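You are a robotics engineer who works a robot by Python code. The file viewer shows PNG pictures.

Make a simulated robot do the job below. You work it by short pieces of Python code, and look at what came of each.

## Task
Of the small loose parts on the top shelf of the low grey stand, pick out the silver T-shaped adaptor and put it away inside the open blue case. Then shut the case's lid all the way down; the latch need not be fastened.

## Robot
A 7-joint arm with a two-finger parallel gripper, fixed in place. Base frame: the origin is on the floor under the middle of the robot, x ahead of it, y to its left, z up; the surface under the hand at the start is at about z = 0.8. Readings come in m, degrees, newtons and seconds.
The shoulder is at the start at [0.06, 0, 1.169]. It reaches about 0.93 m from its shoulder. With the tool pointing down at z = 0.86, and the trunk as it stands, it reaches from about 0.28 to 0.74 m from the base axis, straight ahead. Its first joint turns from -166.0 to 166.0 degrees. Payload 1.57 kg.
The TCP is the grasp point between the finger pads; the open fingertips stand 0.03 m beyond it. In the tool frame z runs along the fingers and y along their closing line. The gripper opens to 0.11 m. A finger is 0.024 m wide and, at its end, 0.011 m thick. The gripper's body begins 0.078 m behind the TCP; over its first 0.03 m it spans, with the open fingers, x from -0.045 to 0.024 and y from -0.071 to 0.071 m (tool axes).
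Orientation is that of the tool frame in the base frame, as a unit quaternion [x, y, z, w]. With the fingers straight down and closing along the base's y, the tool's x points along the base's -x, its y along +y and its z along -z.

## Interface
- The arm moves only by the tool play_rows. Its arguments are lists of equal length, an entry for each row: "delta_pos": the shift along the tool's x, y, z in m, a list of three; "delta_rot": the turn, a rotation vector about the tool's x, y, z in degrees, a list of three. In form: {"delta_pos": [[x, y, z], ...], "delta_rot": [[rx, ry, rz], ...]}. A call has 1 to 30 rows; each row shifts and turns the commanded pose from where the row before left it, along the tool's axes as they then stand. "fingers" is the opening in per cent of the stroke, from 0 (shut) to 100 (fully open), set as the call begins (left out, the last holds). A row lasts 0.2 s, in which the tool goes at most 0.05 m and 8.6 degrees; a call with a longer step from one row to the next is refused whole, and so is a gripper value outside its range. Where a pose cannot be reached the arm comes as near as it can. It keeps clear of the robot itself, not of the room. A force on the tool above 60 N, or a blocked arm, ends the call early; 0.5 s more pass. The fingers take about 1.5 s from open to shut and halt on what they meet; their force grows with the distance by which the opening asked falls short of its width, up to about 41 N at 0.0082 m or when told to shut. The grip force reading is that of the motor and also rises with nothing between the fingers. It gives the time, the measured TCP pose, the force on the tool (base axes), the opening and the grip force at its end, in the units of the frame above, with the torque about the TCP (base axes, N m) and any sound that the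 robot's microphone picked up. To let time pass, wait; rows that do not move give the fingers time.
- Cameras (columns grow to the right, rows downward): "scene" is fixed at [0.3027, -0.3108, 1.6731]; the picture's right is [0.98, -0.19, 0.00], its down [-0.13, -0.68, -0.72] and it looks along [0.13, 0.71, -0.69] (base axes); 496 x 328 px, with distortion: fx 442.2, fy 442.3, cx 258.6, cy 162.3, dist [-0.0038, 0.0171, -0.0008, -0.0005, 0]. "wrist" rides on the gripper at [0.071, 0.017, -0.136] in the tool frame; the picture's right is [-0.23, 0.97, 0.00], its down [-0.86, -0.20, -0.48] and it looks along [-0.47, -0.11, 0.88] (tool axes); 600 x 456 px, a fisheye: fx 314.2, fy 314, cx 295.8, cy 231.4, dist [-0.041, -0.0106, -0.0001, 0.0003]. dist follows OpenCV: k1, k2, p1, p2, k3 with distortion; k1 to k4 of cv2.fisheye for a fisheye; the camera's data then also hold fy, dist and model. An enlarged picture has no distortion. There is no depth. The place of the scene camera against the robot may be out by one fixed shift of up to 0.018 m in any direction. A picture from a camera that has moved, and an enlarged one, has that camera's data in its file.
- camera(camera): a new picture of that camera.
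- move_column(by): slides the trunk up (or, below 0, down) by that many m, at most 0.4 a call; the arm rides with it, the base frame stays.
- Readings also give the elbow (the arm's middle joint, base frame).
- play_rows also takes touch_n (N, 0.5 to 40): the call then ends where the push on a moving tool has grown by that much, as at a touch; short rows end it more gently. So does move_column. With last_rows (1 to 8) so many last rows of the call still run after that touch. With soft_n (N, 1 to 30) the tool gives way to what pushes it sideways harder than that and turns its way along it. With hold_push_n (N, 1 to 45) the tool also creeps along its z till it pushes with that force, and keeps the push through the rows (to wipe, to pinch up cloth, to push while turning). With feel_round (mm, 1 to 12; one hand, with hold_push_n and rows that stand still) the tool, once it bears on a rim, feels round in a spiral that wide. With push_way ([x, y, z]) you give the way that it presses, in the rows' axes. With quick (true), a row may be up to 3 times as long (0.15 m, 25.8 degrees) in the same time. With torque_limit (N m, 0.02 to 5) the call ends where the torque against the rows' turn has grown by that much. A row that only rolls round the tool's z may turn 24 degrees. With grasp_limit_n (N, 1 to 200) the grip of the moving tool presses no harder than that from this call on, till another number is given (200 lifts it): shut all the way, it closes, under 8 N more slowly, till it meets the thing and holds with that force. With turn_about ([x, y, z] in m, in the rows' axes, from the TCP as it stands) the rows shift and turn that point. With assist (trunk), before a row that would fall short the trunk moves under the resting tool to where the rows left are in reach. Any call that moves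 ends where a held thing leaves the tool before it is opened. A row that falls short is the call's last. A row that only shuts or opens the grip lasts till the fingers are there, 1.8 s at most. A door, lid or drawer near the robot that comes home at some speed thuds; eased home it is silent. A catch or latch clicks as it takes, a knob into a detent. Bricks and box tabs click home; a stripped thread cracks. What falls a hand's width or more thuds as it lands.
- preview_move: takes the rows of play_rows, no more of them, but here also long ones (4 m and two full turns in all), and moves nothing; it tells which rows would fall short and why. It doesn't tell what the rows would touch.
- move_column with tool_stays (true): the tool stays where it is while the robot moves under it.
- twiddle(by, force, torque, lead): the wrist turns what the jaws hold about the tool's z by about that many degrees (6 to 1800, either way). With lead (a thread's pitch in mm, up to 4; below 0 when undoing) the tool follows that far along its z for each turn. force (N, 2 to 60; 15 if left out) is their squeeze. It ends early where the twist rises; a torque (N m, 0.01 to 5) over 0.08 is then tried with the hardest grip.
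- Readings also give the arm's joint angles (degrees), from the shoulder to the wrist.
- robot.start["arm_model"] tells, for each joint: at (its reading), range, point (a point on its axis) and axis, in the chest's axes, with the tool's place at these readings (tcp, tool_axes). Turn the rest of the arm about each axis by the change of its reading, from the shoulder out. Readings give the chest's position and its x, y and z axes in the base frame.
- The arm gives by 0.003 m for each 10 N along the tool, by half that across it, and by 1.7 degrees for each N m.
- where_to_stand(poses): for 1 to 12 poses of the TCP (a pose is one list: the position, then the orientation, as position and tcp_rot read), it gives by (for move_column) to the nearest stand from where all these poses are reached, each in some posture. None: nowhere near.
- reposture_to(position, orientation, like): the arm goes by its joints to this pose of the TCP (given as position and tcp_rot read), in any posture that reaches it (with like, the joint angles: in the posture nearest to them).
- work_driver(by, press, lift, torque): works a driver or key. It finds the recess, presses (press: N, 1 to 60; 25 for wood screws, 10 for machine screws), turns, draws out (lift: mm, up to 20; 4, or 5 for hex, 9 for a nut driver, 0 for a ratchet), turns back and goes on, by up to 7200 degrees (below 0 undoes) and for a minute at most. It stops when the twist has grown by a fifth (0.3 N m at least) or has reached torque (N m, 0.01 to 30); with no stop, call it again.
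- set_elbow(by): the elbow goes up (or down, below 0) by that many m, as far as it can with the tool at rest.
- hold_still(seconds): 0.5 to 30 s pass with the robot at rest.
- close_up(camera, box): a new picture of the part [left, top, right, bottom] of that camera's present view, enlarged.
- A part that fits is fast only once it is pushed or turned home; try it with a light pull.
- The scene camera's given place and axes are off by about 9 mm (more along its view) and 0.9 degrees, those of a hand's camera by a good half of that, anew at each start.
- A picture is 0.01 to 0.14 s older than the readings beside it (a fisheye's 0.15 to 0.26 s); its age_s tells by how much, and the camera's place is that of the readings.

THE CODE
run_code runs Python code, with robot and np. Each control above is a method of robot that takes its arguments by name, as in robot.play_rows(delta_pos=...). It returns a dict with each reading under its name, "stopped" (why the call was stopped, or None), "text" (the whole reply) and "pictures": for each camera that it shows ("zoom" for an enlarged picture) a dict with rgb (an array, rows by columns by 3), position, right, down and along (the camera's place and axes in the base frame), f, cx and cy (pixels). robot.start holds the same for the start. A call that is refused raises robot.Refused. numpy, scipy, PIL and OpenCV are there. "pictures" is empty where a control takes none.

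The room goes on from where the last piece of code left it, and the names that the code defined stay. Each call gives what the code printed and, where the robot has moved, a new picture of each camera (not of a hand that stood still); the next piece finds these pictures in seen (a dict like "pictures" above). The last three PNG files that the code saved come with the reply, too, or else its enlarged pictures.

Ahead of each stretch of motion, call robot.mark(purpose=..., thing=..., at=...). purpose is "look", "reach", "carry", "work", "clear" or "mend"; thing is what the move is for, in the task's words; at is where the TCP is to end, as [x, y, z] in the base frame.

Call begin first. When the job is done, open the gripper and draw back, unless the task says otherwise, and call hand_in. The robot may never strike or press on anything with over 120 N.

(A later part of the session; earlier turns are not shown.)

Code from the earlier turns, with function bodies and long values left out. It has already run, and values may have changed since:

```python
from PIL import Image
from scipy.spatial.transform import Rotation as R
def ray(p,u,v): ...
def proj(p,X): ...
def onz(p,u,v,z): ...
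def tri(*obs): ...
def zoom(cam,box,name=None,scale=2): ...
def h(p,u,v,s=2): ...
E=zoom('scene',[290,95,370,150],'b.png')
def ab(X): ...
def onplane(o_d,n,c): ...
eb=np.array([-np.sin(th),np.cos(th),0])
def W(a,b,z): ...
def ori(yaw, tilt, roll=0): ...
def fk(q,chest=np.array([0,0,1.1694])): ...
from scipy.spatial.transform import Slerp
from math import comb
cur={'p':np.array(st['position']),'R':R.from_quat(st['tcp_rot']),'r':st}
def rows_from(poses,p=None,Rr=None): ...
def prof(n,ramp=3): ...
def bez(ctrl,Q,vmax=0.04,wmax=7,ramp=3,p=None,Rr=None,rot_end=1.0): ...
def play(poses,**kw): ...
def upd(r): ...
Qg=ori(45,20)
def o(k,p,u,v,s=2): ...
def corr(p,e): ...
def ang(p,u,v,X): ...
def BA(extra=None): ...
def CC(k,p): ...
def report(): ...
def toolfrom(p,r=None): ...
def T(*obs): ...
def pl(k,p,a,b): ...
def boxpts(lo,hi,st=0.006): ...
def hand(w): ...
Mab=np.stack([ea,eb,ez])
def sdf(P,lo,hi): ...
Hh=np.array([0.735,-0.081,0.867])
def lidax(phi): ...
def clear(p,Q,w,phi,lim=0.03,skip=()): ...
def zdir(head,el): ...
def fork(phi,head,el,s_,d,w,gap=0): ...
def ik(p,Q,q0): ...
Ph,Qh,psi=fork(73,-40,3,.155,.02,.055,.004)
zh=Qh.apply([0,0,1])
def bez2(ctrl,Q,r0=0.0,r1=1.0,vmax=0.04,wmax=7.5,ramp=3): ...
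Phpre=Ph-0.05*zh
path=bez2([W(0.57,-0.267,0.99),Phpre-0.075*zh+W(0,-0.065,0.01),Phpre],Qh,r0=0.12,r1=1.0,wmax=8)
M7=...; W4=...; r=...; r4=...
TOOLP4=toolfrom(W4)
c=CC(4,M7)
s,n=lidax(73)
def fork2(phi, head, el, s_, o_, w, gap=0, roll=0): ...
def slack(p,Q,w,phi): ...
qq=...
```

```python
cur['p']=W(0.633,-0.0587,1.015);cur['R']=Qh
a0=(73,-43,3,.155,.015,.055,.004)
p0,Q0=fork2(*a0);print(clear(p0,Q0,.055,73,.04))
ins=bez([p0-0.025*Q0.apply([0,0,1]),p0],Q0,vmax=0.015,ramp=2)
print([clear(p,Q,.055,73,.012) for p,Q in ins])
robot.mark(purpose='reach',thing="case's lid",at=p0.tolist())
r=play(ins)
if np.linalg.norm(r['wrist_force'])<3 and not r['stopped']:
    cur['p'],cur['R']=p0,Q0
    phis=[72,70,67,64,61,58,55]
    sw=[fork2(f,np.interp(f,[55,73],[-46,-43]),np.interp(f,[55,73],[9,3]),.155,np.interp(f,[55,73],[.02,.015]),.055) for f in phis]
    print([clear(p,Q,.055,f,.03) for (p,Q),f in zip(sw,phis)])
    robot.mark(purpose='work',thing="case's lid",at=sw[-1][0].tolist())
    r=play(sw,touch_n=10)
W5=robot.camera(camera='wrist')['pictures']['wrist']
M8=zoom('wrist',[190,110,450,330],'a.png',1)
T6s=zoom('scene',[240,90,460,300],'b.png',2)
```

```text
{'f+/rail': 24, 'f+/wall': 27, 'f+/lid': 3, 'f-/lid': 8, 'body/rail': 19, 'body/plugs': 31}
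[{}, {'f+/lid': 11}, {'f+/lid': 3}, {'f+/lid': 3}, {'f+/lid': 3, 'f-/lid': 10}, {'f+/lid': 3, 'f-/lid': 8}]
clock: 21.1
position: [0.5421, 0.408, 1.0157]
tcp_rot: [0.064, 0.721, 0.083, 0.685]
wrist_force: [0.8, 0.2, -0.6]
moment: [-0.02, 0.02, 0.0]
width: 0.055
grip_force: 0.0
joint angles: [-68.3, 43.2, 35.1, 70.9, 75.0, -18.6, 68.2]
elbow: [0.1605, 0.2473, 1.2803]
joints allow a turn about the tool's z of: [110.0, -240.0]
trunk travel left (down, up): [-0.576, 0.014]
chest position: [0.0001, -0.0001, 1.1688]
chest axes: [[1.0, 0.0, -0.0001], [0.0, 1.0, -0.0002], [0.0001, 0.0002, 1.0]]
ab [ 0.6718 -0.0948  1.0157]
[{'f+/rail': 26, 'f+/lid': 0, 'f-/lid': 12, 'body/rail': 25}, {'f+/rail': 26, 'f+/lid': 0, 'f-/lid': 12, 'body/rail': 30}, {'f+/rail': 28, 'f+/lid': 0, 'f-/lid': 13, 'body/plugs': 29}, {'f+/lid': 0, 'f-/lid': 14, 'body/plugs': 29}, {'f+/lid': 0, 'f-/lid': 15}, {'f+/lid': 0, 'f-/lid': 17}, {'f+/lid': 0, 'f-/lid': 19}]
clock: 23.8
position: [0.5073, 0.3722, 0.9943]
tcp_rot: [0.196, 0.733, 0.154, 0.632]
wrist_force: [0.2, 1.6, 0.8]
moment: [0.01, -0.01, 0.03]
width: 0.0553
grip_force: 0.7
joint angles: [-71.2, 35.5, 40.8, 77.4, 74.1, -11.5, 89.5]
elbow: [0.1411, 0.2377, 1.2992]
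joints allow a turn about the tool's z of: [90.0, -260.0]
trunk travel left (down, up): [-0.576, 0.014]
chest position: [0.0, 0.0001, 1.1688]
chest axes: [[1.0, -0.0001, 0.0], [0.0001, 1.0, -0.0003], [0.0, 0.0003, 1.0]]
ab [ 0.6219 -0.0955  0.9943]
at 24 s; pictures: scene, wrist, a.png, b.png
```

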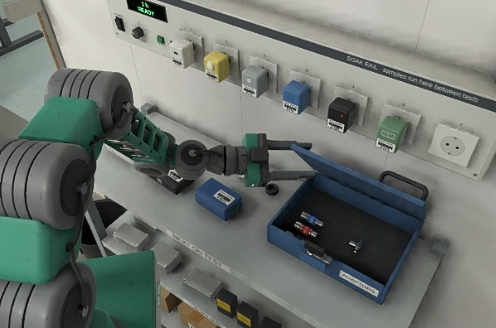

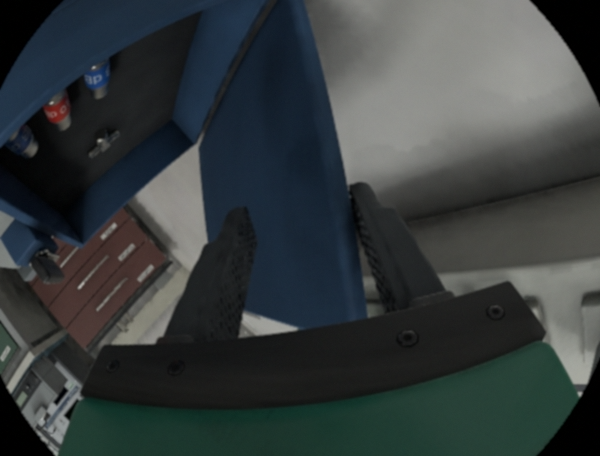

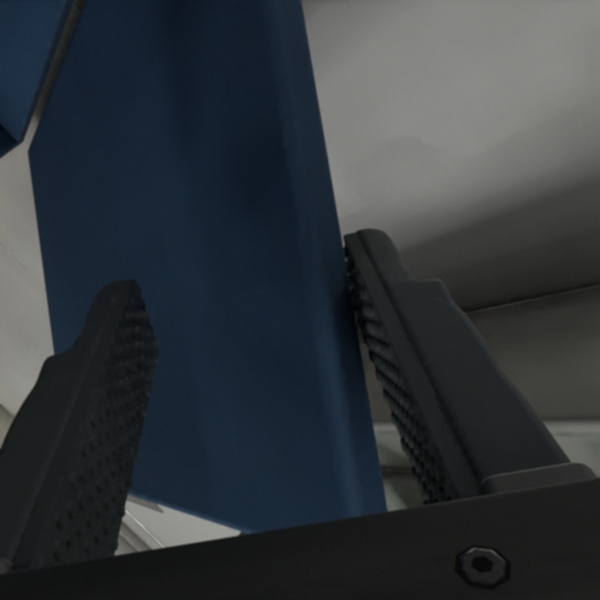

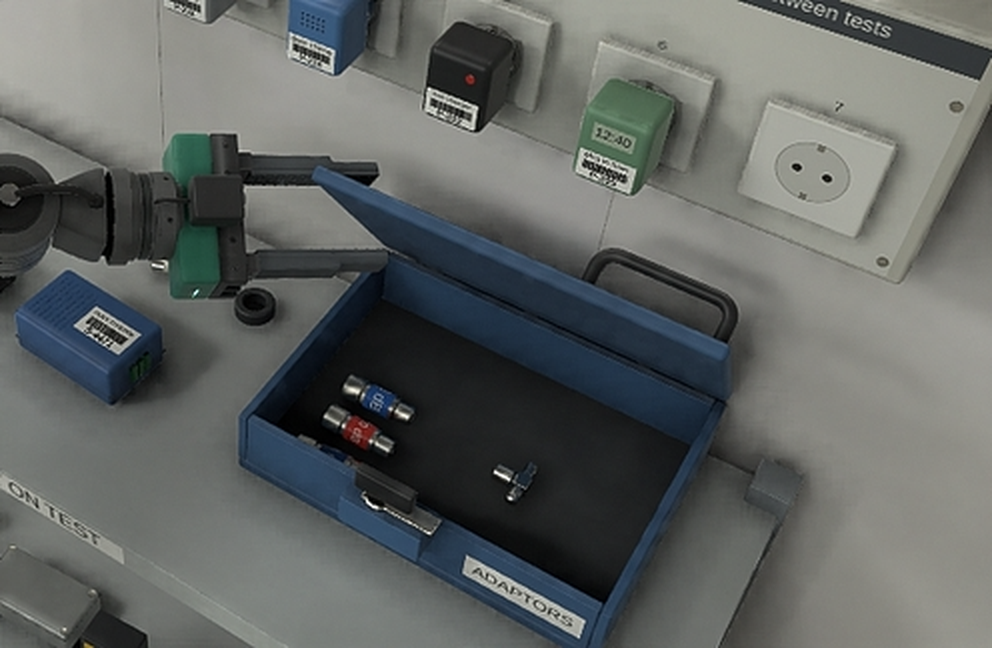

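```python
def best(r,Wp):
    t=toolfrom(Wp);f=fk(r['joint angles'],np.array(r['chest position']))
    return (np.array(r['position'])+t[0]+f[1])/3,R.concatenate([R.from_quat(r['tcp_rot']),t[1],R.from_matrix(f[2])]).mean()
pb,Qb=best(r,W5);print(ab(pb),ab(sw[-1][0]),(Qb*sw[-1][1].inv()).as_rotvec(degrees=True))
cur['p'],cur['R']=pb,Qb
PH=[0,8,15,22,35,45,55]
def lidpose(f,w,gap=0):
    g=lambda v:np.interp(f,PH,v)
    return fork2(f,g([-60,-59,-57,-54,-51,-48,-46]),g([50,45,37,29,19,13,9]),g([.165,.165,.163,.16,.157,.155,.155]),g([.017,.017,.02,.024,.025,.023,.02]),w,gap,g([-15,-8,-3,0,0,0,0]))
phis=[54,51.5,48,44,40,36,32,28,25,23,22];ws=[.054,.05,.046]+[.044]*8
sw2=[lidpose(f,w) for f,w in zip(phis,ws)]
qq=np.array(r['joint angles'])
for f,w in list(zip(phis,ws))+[(f,.044) for f in (19,16,13,10,7,4,2,0)]:
    p,Q=lidpose(f,w);qq,e=ik(p,Q,qq);print(f,ab(p),slack(p,Q,w,f),clear(p,Q,w,f,.045),qq.round(),round(e,1))
rw=rows_from(sw2+[lidpose(f,.044) for f in (19,16,13,10,7,4,2,0)]);print(np.linalg.norm(rw['delta_rot'],axis=1).round(1))
print(robot.preview_move(**rw)['text'])
```

```text
[ 0.622  -0.0955  0.9942] [ 0.6217 -0.0949  0.996 ] [-0.22377317 -0.17545696 -0.20397103]
54 [ 0.6196 -0.0945  0.9945] (61, 19) {'f+/lid': 0, 'f-/lid': 19, 'body/plugs': 37} [-71.  35.  41.  78.  74. -11.  91.] 0.0
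51.5 [ 0.6147 -0.0931  0.9909] (57, 18) {'f+/lid': 0, 'f-/lid': 18, 'body/plugs': 40} [-72.  34.  42.  78.  73. -10.  94.] 0.0
48 [ 0.6078 -0.0917  0.9851] (54, 17) {'f+/lid': 0, 'f-/lid': 17} [-72.  33.  42.  79.  73.  -8.  99.] 0.0
44 [ 0.5993 -0.0903  0.9771] (50, 19) {'f+/lid': 0, 'f-/lid': 19} [-73.  32.  43.  79.  72.  -6. 106.] 0.0
40 [ 0.5902 -0.0886  0.9677] (45, 24) {'f+/lid': 0, 'f-/lid': 24} [-73.  31.  44.  79.  70.  -4. 113.] 0.0
36 [ 0.5821 -0.0867  0.9576] (40, 29) {'f+/lid': 0, 'f-/lid': 29} [-74.  30.  45.  79.  69.  -1. 120.] 0.0
32 [ 0.5749 -0.0838  0.9471] (33, 34) {'f+/lid': 0, 'f-/case': 42, 'f-/lid': 34} [-74.  29.  46.  79.  67.   1. 128.] 0.0
28 [ 0.571  -0.0806  0.9401] (26, 30) {'f+/lid': 0, 'f-/case': 34, 'f-/lid': 29} [-74.  27.  47.  79.  65.   4. 136.] 0.0
25 [ 0.5685 -0.0783  0.9348] (21, 27) {'f+/lid': 0, 'f-/case': 28, 'f-/lid': 26} [-74.  26.  47.  79.  63.   6. 141.] 0.0
23 [ 0.5671 -0.0769  0.9312] (18, 26) {'f+/lid': 0, 'f-/case': 25, 'f-/lid': 25} [-73.  26.  48.  79.  62.   7. 145.] 0.0
22 [ 0.5664 -0.0763  0.9294] (16, 25) {'f+/lid': 0, 'f-/case': 23, 'f-/lid': 24} [-73.  25.  48.  79.  61.   7. 147.] 0.0
19 [ 0.5639 -0.0728  0.9247] (10, 25) {'f+/lid': 0, 'f-/case': 19, 'f-/lid': 22} [-73.  24.  48.  78.  58.  10. 151.] 0.0
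16 [ 0.5617 -0.0698  0.9197] (4, 25) {'f+/lid': 0, 'f-/case': 13, 'f-/lid': 21} [-72.  23.  47.  78.  56.  13. 154.] 0.0
13 [ 0.5597 -0.0676  0.914 ] (-1, None) {'f+/lid': 0, 'f-/case': 9, 'f-/lid': 21} [-71.  22.  47.  78.  53.  15. 157.] 0.0
10 [ 0.5579 -0.0658  0.9079] (-5, None) {'f+/case': 40, 'f+/lid': 0, 'f-/case': 9, 'f-/lid': 21} [-70.  22.  47.  78.  50.  18. 158.] 0.0
7 [ 0.5565 -0.0649  0.901 ] (-8, None) {'f+/case': 31, 'f+/lid': 0, 'f-/case': 7, 'f-/lid': 21} [-68.  21.  47.  78.  47.  19. 159.] 0.0
4 [ 0.5555 -0.0649  0.893 ] (-9, None) {'f+/case': 22, 'f+/lid': 0, 'f-/case': 8, 'f-/lid': 20} [-68.  22.  47.  77.  45.  20. 160.] 0.0
2 [ 0.5552 -0.065   0.8876] (-10, None) {'f+/case': 16, 'f+/lid': 0, 'f-/table': 42, 'f-/case': 9, 'f-/lid': 20} [-67.  22.  47.  77.  44.  20. 160.] 0.0
0 [ 0.555  -0.0652  0.8822] (-11, None) {'f+/case': 10, 'f+/lid': 0, 'f-/table': 37, 'f-/case': 10, 'f-/lid': 19} [-66.  22.  47.  77.  43.  21. 160.] 0.0
[1.5 3.4 5.  6.4 7.6 8.  8.7 9.  6.7 4.3 2.1 6.4 5.8 4.9 4.3 3.3 1.9 1.3 1.3]
every row is in reach
at 24 s; pictures: scene, wrist
```

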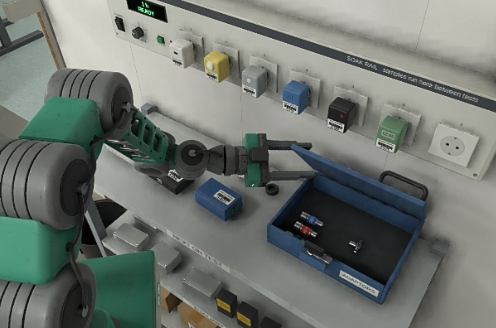

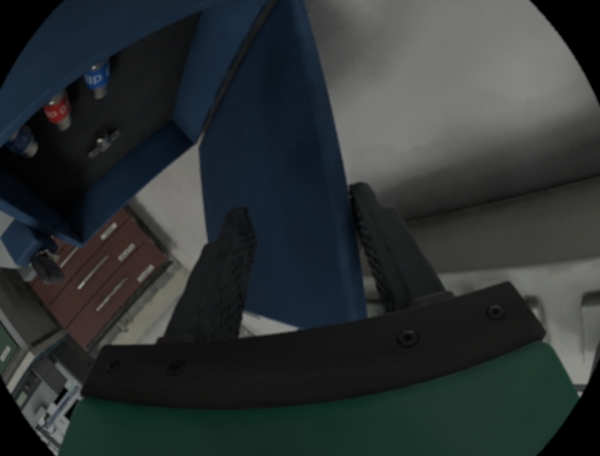

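```python
phis=[54,51.5,48,44.5,41,37.5,34,30.7,27.5,24.8,22.8,22];ws=[.054,.05,.046]+[.044]*9
sw2=[lidpose(f,w) for f,w in zip(phis,ws)]
robot.mark(purpose='work',thing="case's lid",at=sw2[-1][0].tolist())
r=play(sw2,fingers=40)
W6=robot.camera(camera='wrist')['pictures']['wrist']
M9=zoom('wrist',[190,110,450,330],'a.png',1)
T7s=zoom('scene',[220,130,440,320],'b.png',2)
```

```text
clock: 26.6
position: [0.4542, 0.3486, 0.9293]
tcp_rot: [0.63, 0.587, 0.313, 0.4]
wrist_force: [1.2, 0.4, -0.3]
moment: [-0.03, 0.01, 0.0]
width: 0.0453
grip_force: 0.1
joint angles: [-73.4, 25.0, 48.3, 78.3, 61.0, 7.4, 146.6]
elbow: [0.1237, 0.2184, 1.3185]
joints allow a turn about the tool's z of: [30.0, -320.0]
trunk travel left (down, up): [-0.576, 0.014]
chest position: [0.0, 0.0, 1.1688]
chest axes: [[1.0, 0.0, 0.0], [0.0, 1.0, -0.0003], [0.0, 0.0003, 1.0]]
ab [ 0.5677 -0.0747  0.9293]
at 27 s; pictures: scene, wrist, a.png, b.png
```

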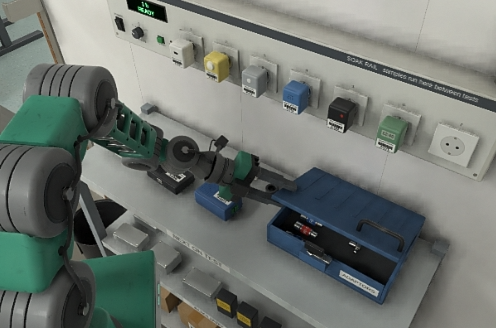

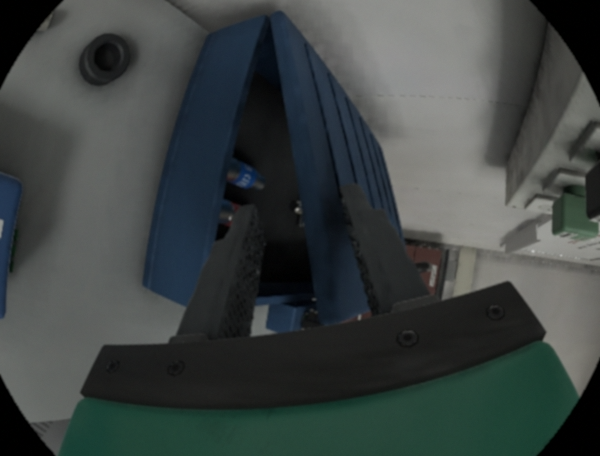

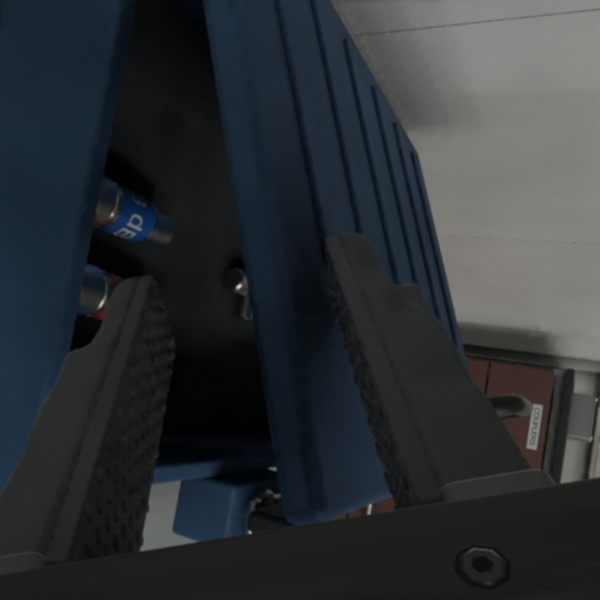

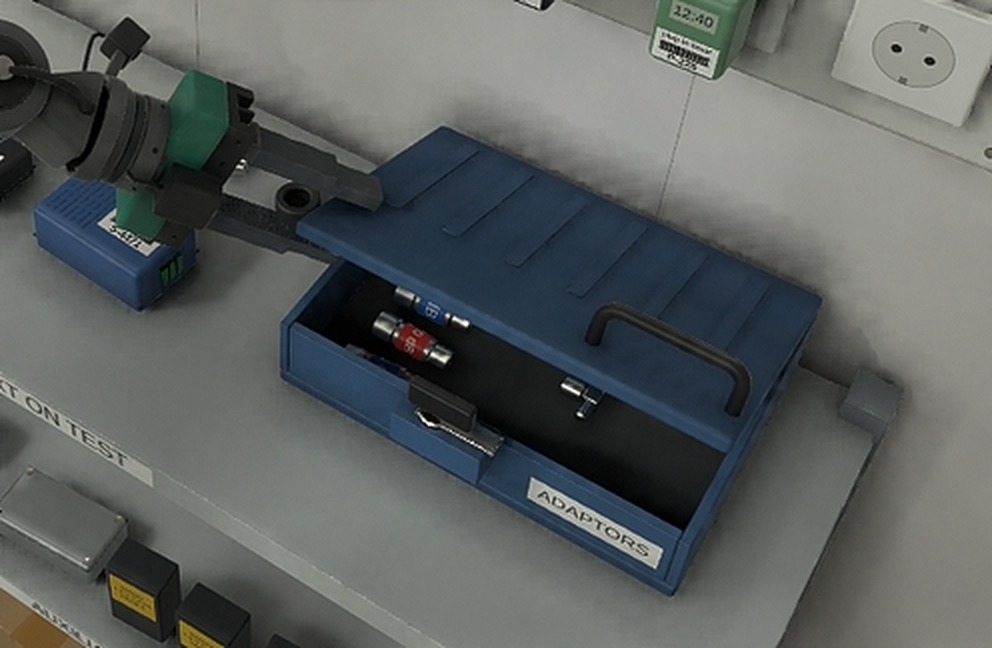

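```python
pb,Qb=best(r,W6);print(ab(pb),ab(sw2[-1][0]))
cur['p'],cur['R']=pb,Qb
phis=[20,17.5,15,12.5,10,8,6,4.5,3,2,1.2,0.6,0,-0.6,-1.2,-1.8,-2.4]
sw3=[lidpose(f,.0453) for f in phis]
print([clear(p,Q,.0453,f,.03) for (p,Q),f in zip(sw3,phis)][3:])
robot.mark(purpose='work',thing="case's lid",at=lidpose(0,.0453)[0].tolist())
r=play(sw3,touch_n=7)
W7=robot.camera(camera='wrist')['pictures']['wrist']
M10=zoom('wrist',[150,30,450,330],'a.png',2)
T8s=zoom('scene',[250,160,440,315],'b.png',2)
```

```text
[ 0.5666 -0.0758  0.9293] [ 0.5664 -0.0763  0.9294]
[{'f+/lid': 0, 'f-/case': 9, 'f-/lid': 22}, {'f+/lid': 0, 'f-/case': 9, 'f-/lid': 22}, {'f+/lid': 0, 'f-/case': 8, 'f-/lid': 22}, {'f+/case': 28, 'f+/lid': 0, 'f-/case': 9, 'f-/lid': 22}, {'f+/case': 24, 'f+/lid': 0, 'f-/case': 9, 'f-/lid': 21}, {'f+/case': 19, 'f+/lid': 0, 'f-/case': 10, 'f-/lid': 21}, {'f+/case': 16, 'f+/lid': 0, 'f-/case': 10, 'f-/lid': 21}, {'f+/case': 14, 'f+/lid': 0, 'f-/case': 10, 'f-/lid': 21}, {'f+/case': 12, 'f+/lid': 0, 'f-/case': 10, 'f-/lid': 20}, {'f+/case': 10, 'f+/lid': 0, 'f-/case': 10, 'f-/lid': 20}, {'f+/case': 8, 'f+/lid': 0, 'f-/case': 11, 'f-/lid': 20}, {'f+/case': 6, 'f+/lid': 0, 'f-/case': 11, 'f-/lid': 20}, {'f+/case': 4, 'f+/lid': 0, 'f-/case': 11, 'f-/lid': 20}, {'f+/case': 3, 'f+/lid': 0, 'f-/table': 29, 'f-/case': 11, 'f-/lid': 20}]
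clock: 30.0
position: [0.439, 0.3471, 0.888]
tcp_rot: [0.786, 0.512, 0.231, 0.258]
wrist_force: [1.0, -2.0, 3.5]
moment: [-0.09, -0.12, -0.03]
width: 0.0434
grip_force: 1.7
joint angles: [-66.6, 21.2, 47.1, 76.8, 43.4, 20.9, 159.2]
elbow: [0.1476, 0.2011, 1.3372]
joints allow a turn about the tool's z of: [10.0, -330.0]
trunk travel left (down, up): [-0.576, 0.014]
chest position: [-0.0001, -0.0002, 1.1688]
chest axes: [[1.0, -0.0002, 0.0001], [0.0002, 1.0, -0.0001], [-0.0001, 0.0001, 1.0]]
stopped in row 14: the force on the tool changed by as much as was asked; the commanded pose now lies on the row's line, as far along as the tool got
ab [ 0.5559 -0.065   0.888 ]
at 30 s; pictures: scene, wrist, a.png, b.png
```

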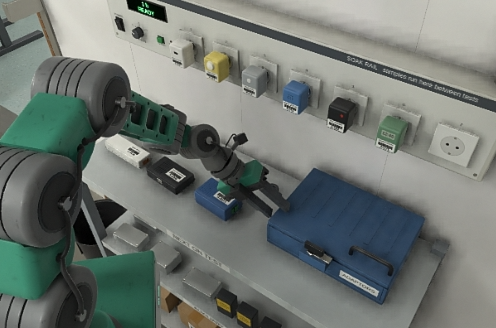

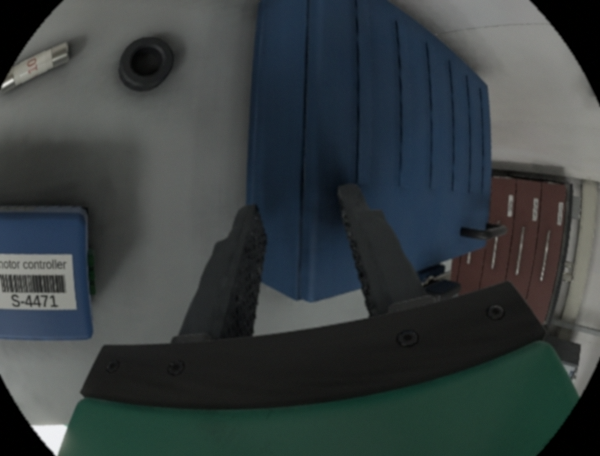

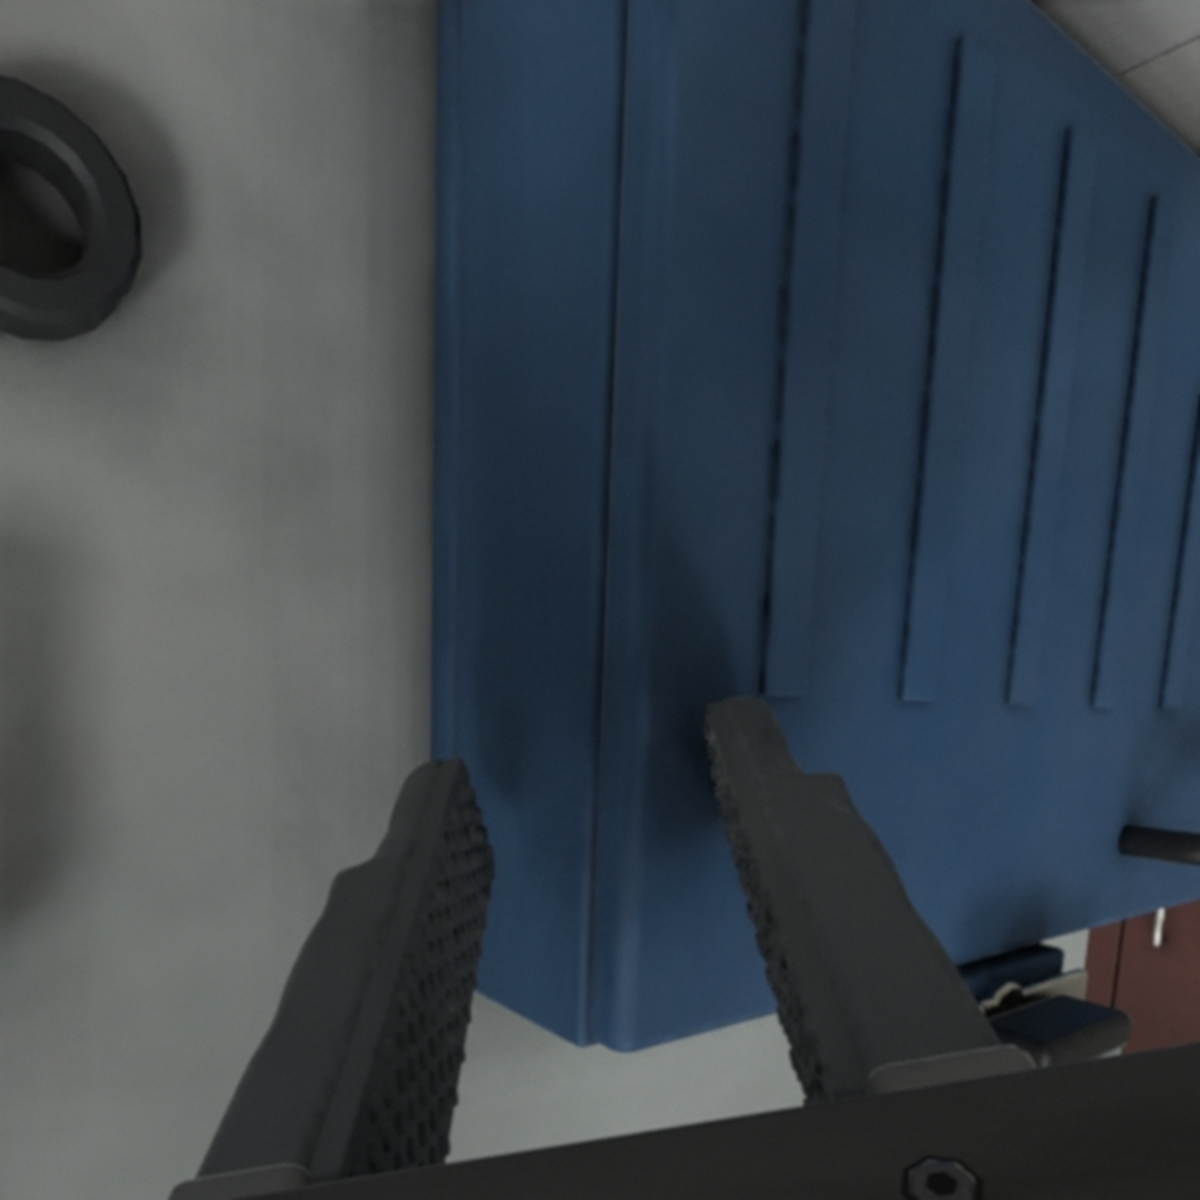

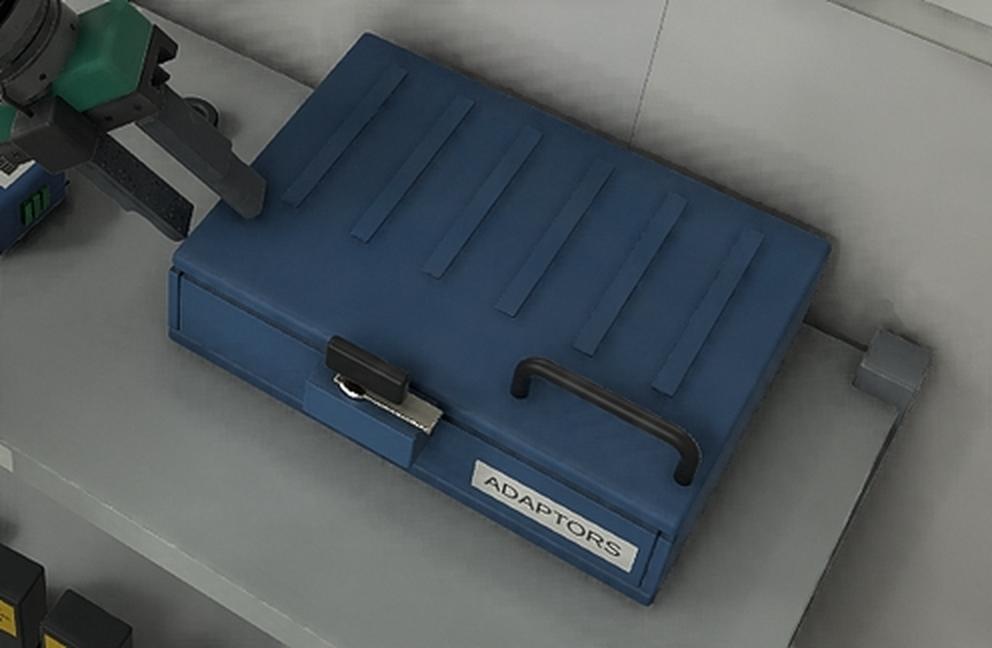

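```python
G1=zoom('wrist',[270,245,340,315]);G2=zoom('wrist',[270,0,340,70])
Image.fromarray(np.hstack([G1['rgb'],G2['rgb']])).save('a.png')
G3=zoom('scene',[360,210,440,310],'b.png',2)
for n,uv,b in [('FL top',(176,252),-.081),('BL top',(366,33),-.081),('BR top',(831,241),-.379),('FR top',(678,527),-.379)]:
    print(n,ab(onz(*h(CC('s',T8s),*uv),0.874)))
for uv in [(586,1040),(600,700),(626,10)]: print('seam',ab(onplane(ray(*h(CC(7,M10),*uv)),eb,-0.081)))
for uv in [(625,1045),(640,700),(672,10)]: print('lid top edge',ab(onplane(ray(*h(CC(7,M10),*uv)),eb,-0.082)))
```

```text
FL top [ 0.5189 -0.0812  0.874 ]
BL top [ 0.7291 -0.0824  0.874 ]
BR top [ 0.7313 -0.3775  0.874 ]
FR top [ 0.5161 -0.3781  0.874 ]
seam [ 0.5157 -0.081   0.8645]
seam [ 0.5813 -0.081   0.8648]
seam [ 0.6926 -0.081   0.8647]
lid top edge [ 0.5181 -0.082   0.875 ]
lid top edge [ 0.5816 -0.082   0.8748]
lid top edge [ 0.688 -0.082  0.875]
at 30 s; pictures: a.png, b.png
```

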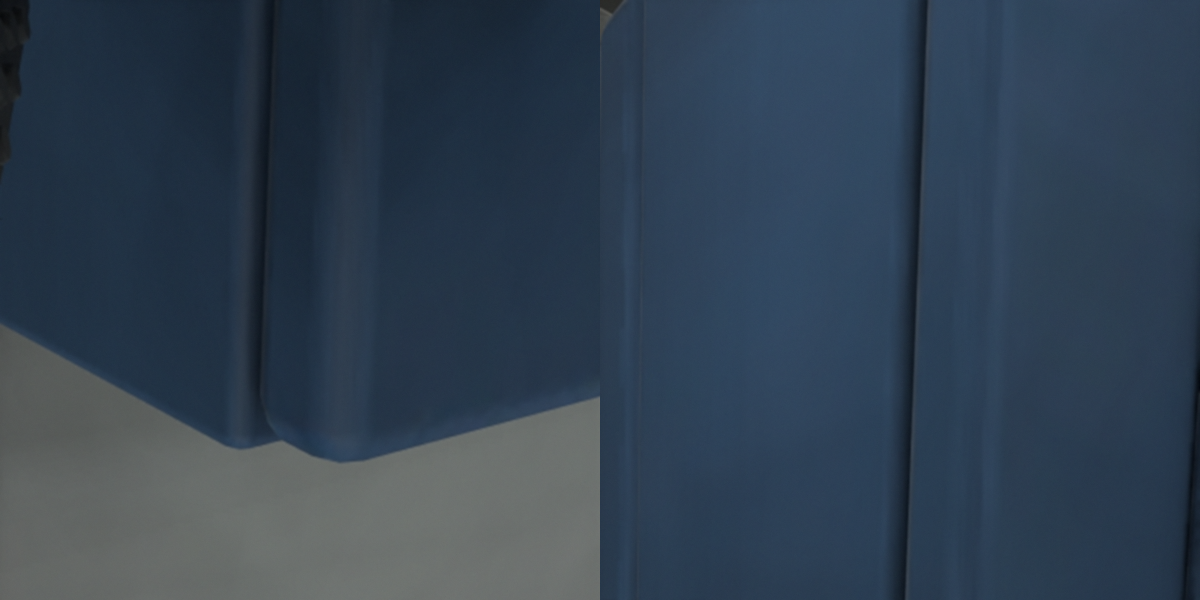

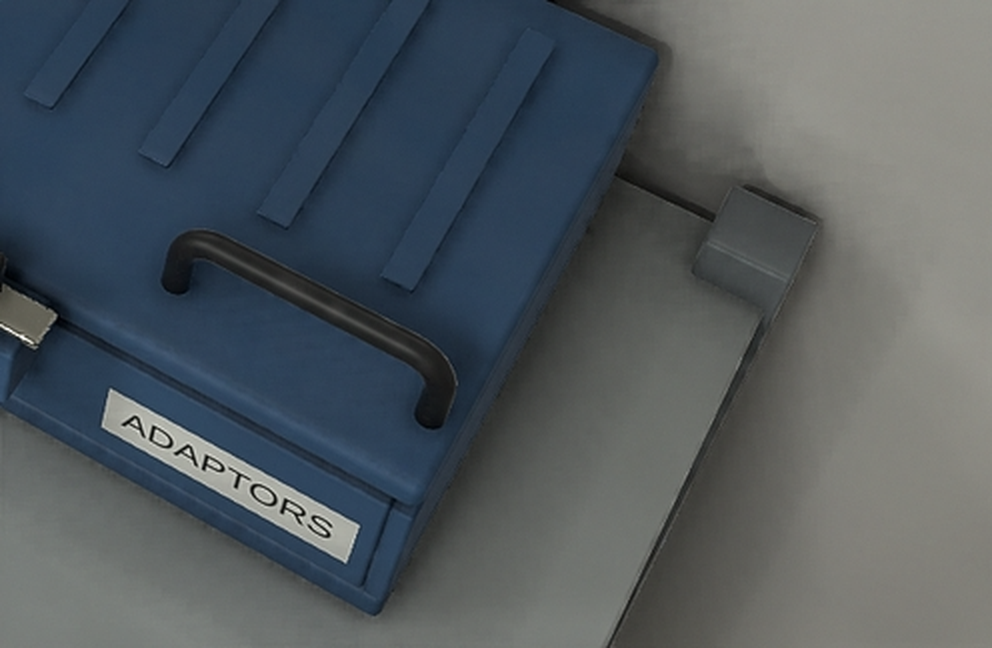

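```python
Qe=cur['R'];Pe=W(0.49,-0.03,1.01)
path=bez([cur['p']+W(-0.012,0.02,0.06),Pe],Qe,vmax=0.035,ramp=2.5)
cl=[clear(p,Qe,w,0,.04) for (p,_),w in zip(path,np.linspace(.06,.11,len(path)))];print(cl)
pv=robot.preview_move(**rows_from(path))['text'];print(pv)
if 'every row' in pv and all(v>15 for c in cl for k,v in c.items() if not k.endswith(('lid','case'))):
    robot.mark(purpose='clear',thing="case's lid",at=Pe.tolist())
    r=play(path,fingers=100)
    zoom('scene',[250,160,440,315],'a.png',2);zoom('scene',[70,20,496,320],'b.png',2);zoom('wrist',[200,40,460,260],'c.png',2)
```

```text
[{'f+/case': 29, 'f+/lid': 19, 'f-/case': 18, 'f-/lid': 21}, {'f+/lid': 40, 'f-/case': 27, 'f-/lid': 28}, {'cam/plugs': 37}, {}, {}, {}, {}]
every row is in reach
clock: 31.9
position: [0.3672, 0.323, 1.0088]
tcp_rot: [0.787, 0.513, 0.233, 0.25]
wrist_force: [0.1, -0.4, 0.4]
moment: [0.02, -0.01, -0.01]
width: 0.1099
grip_force: 0.0
joint angles: [-75.1, -3.0, 44.7, 94.4, 49.1, 31.7, 157.5]
elbow: [0.0919, 0.1179, 1.4158]
joints allow a turn about the tool's z of: [20.0, -330.0]
trunk travel left (down, up): [-0.576, 0.014]
chest position: [0.0, 0.0, 1.1688]
chest axes: [[1.0, -0.0001, 0.0], [0.0001, 1.0, -0.0003], [0.0, 0.0003, 1.0]]
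ab [ 0.488  -0.0313  1.0088]
at 32 s; pictures: scene, wrist, a.png, b.png, c.png
```

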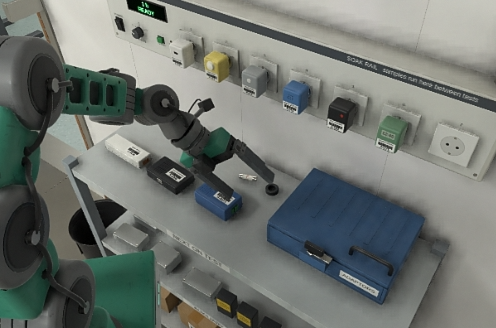

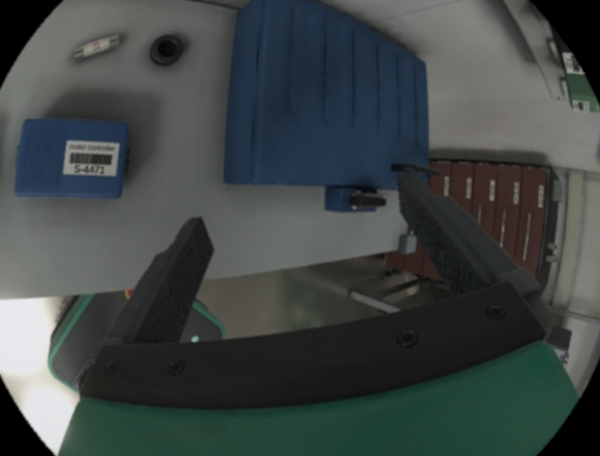

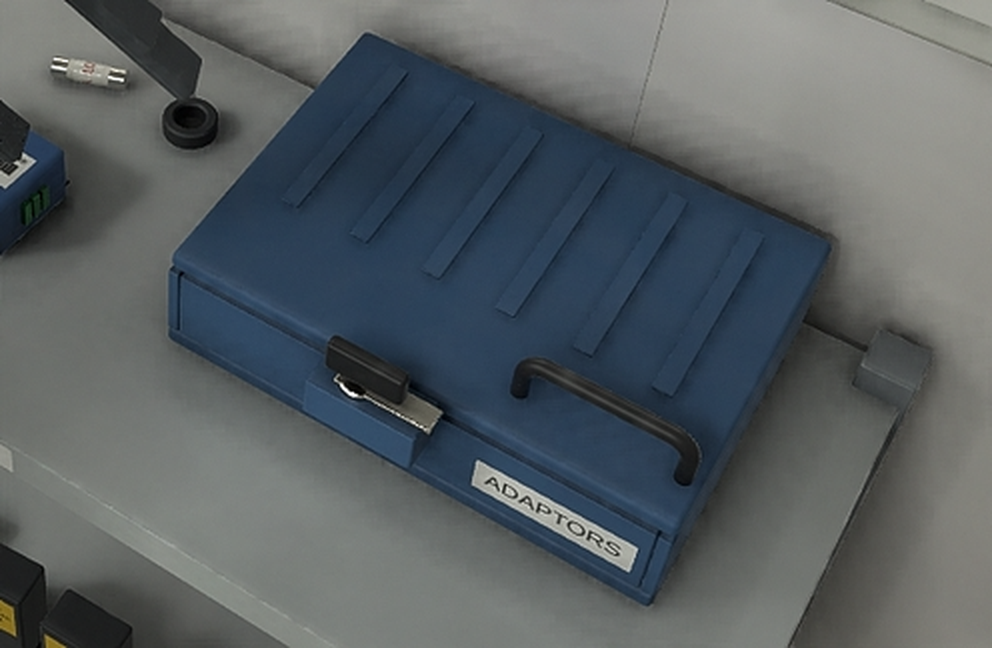

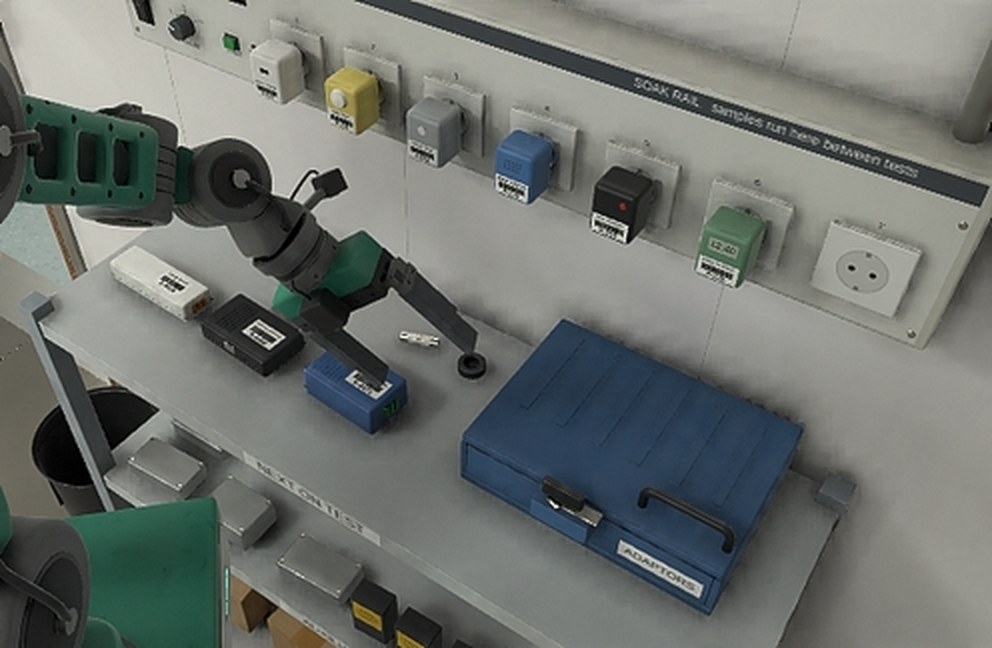

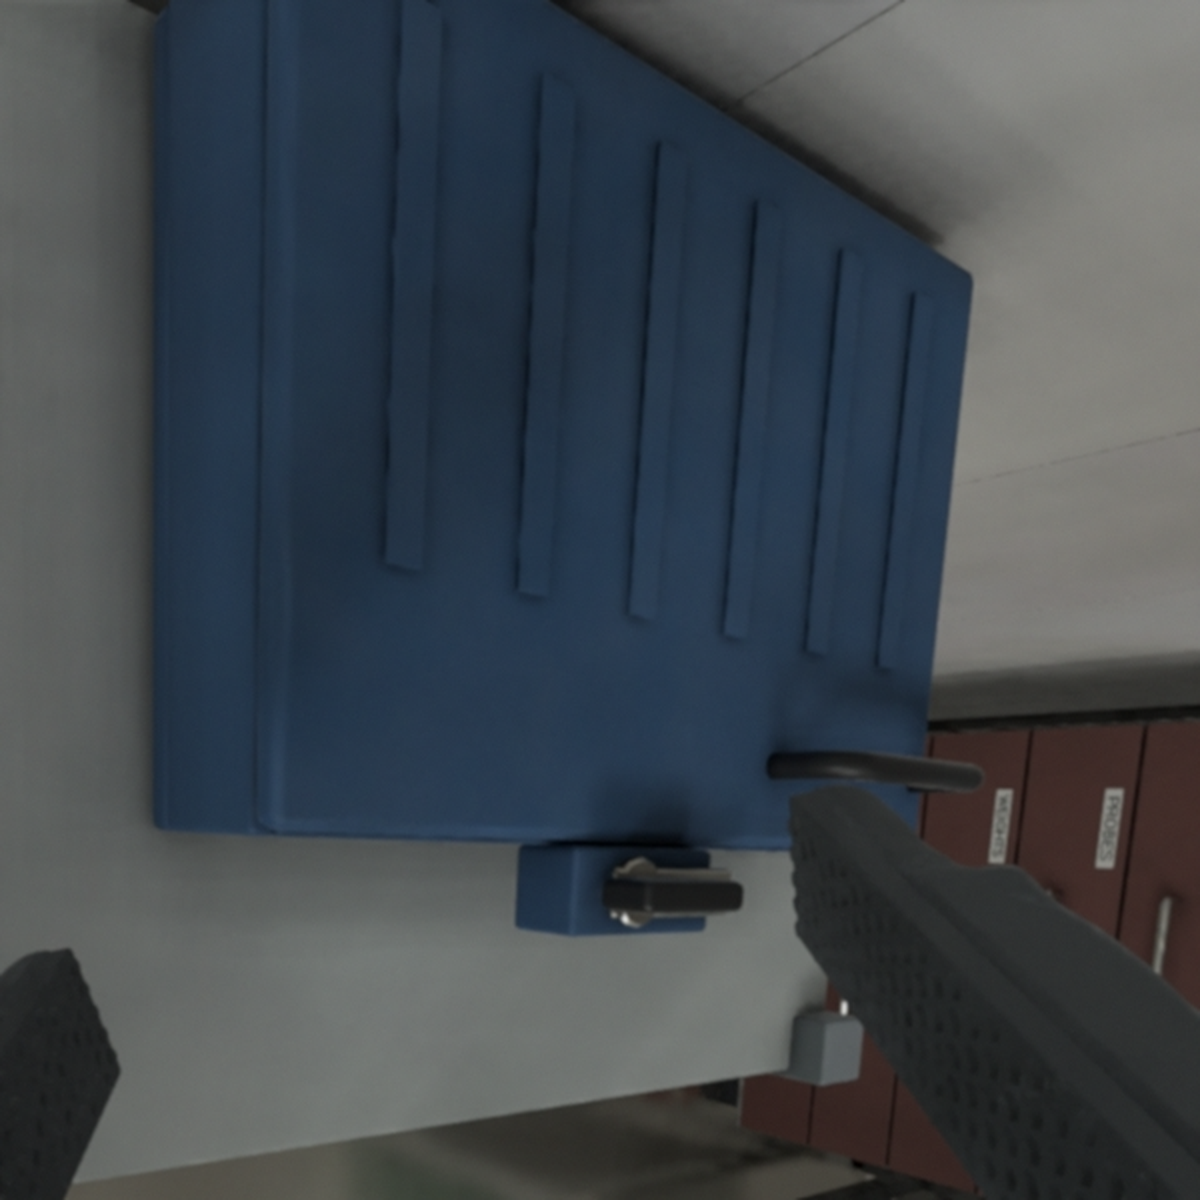

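Request:
hand_in()

```text
Handed in.
```

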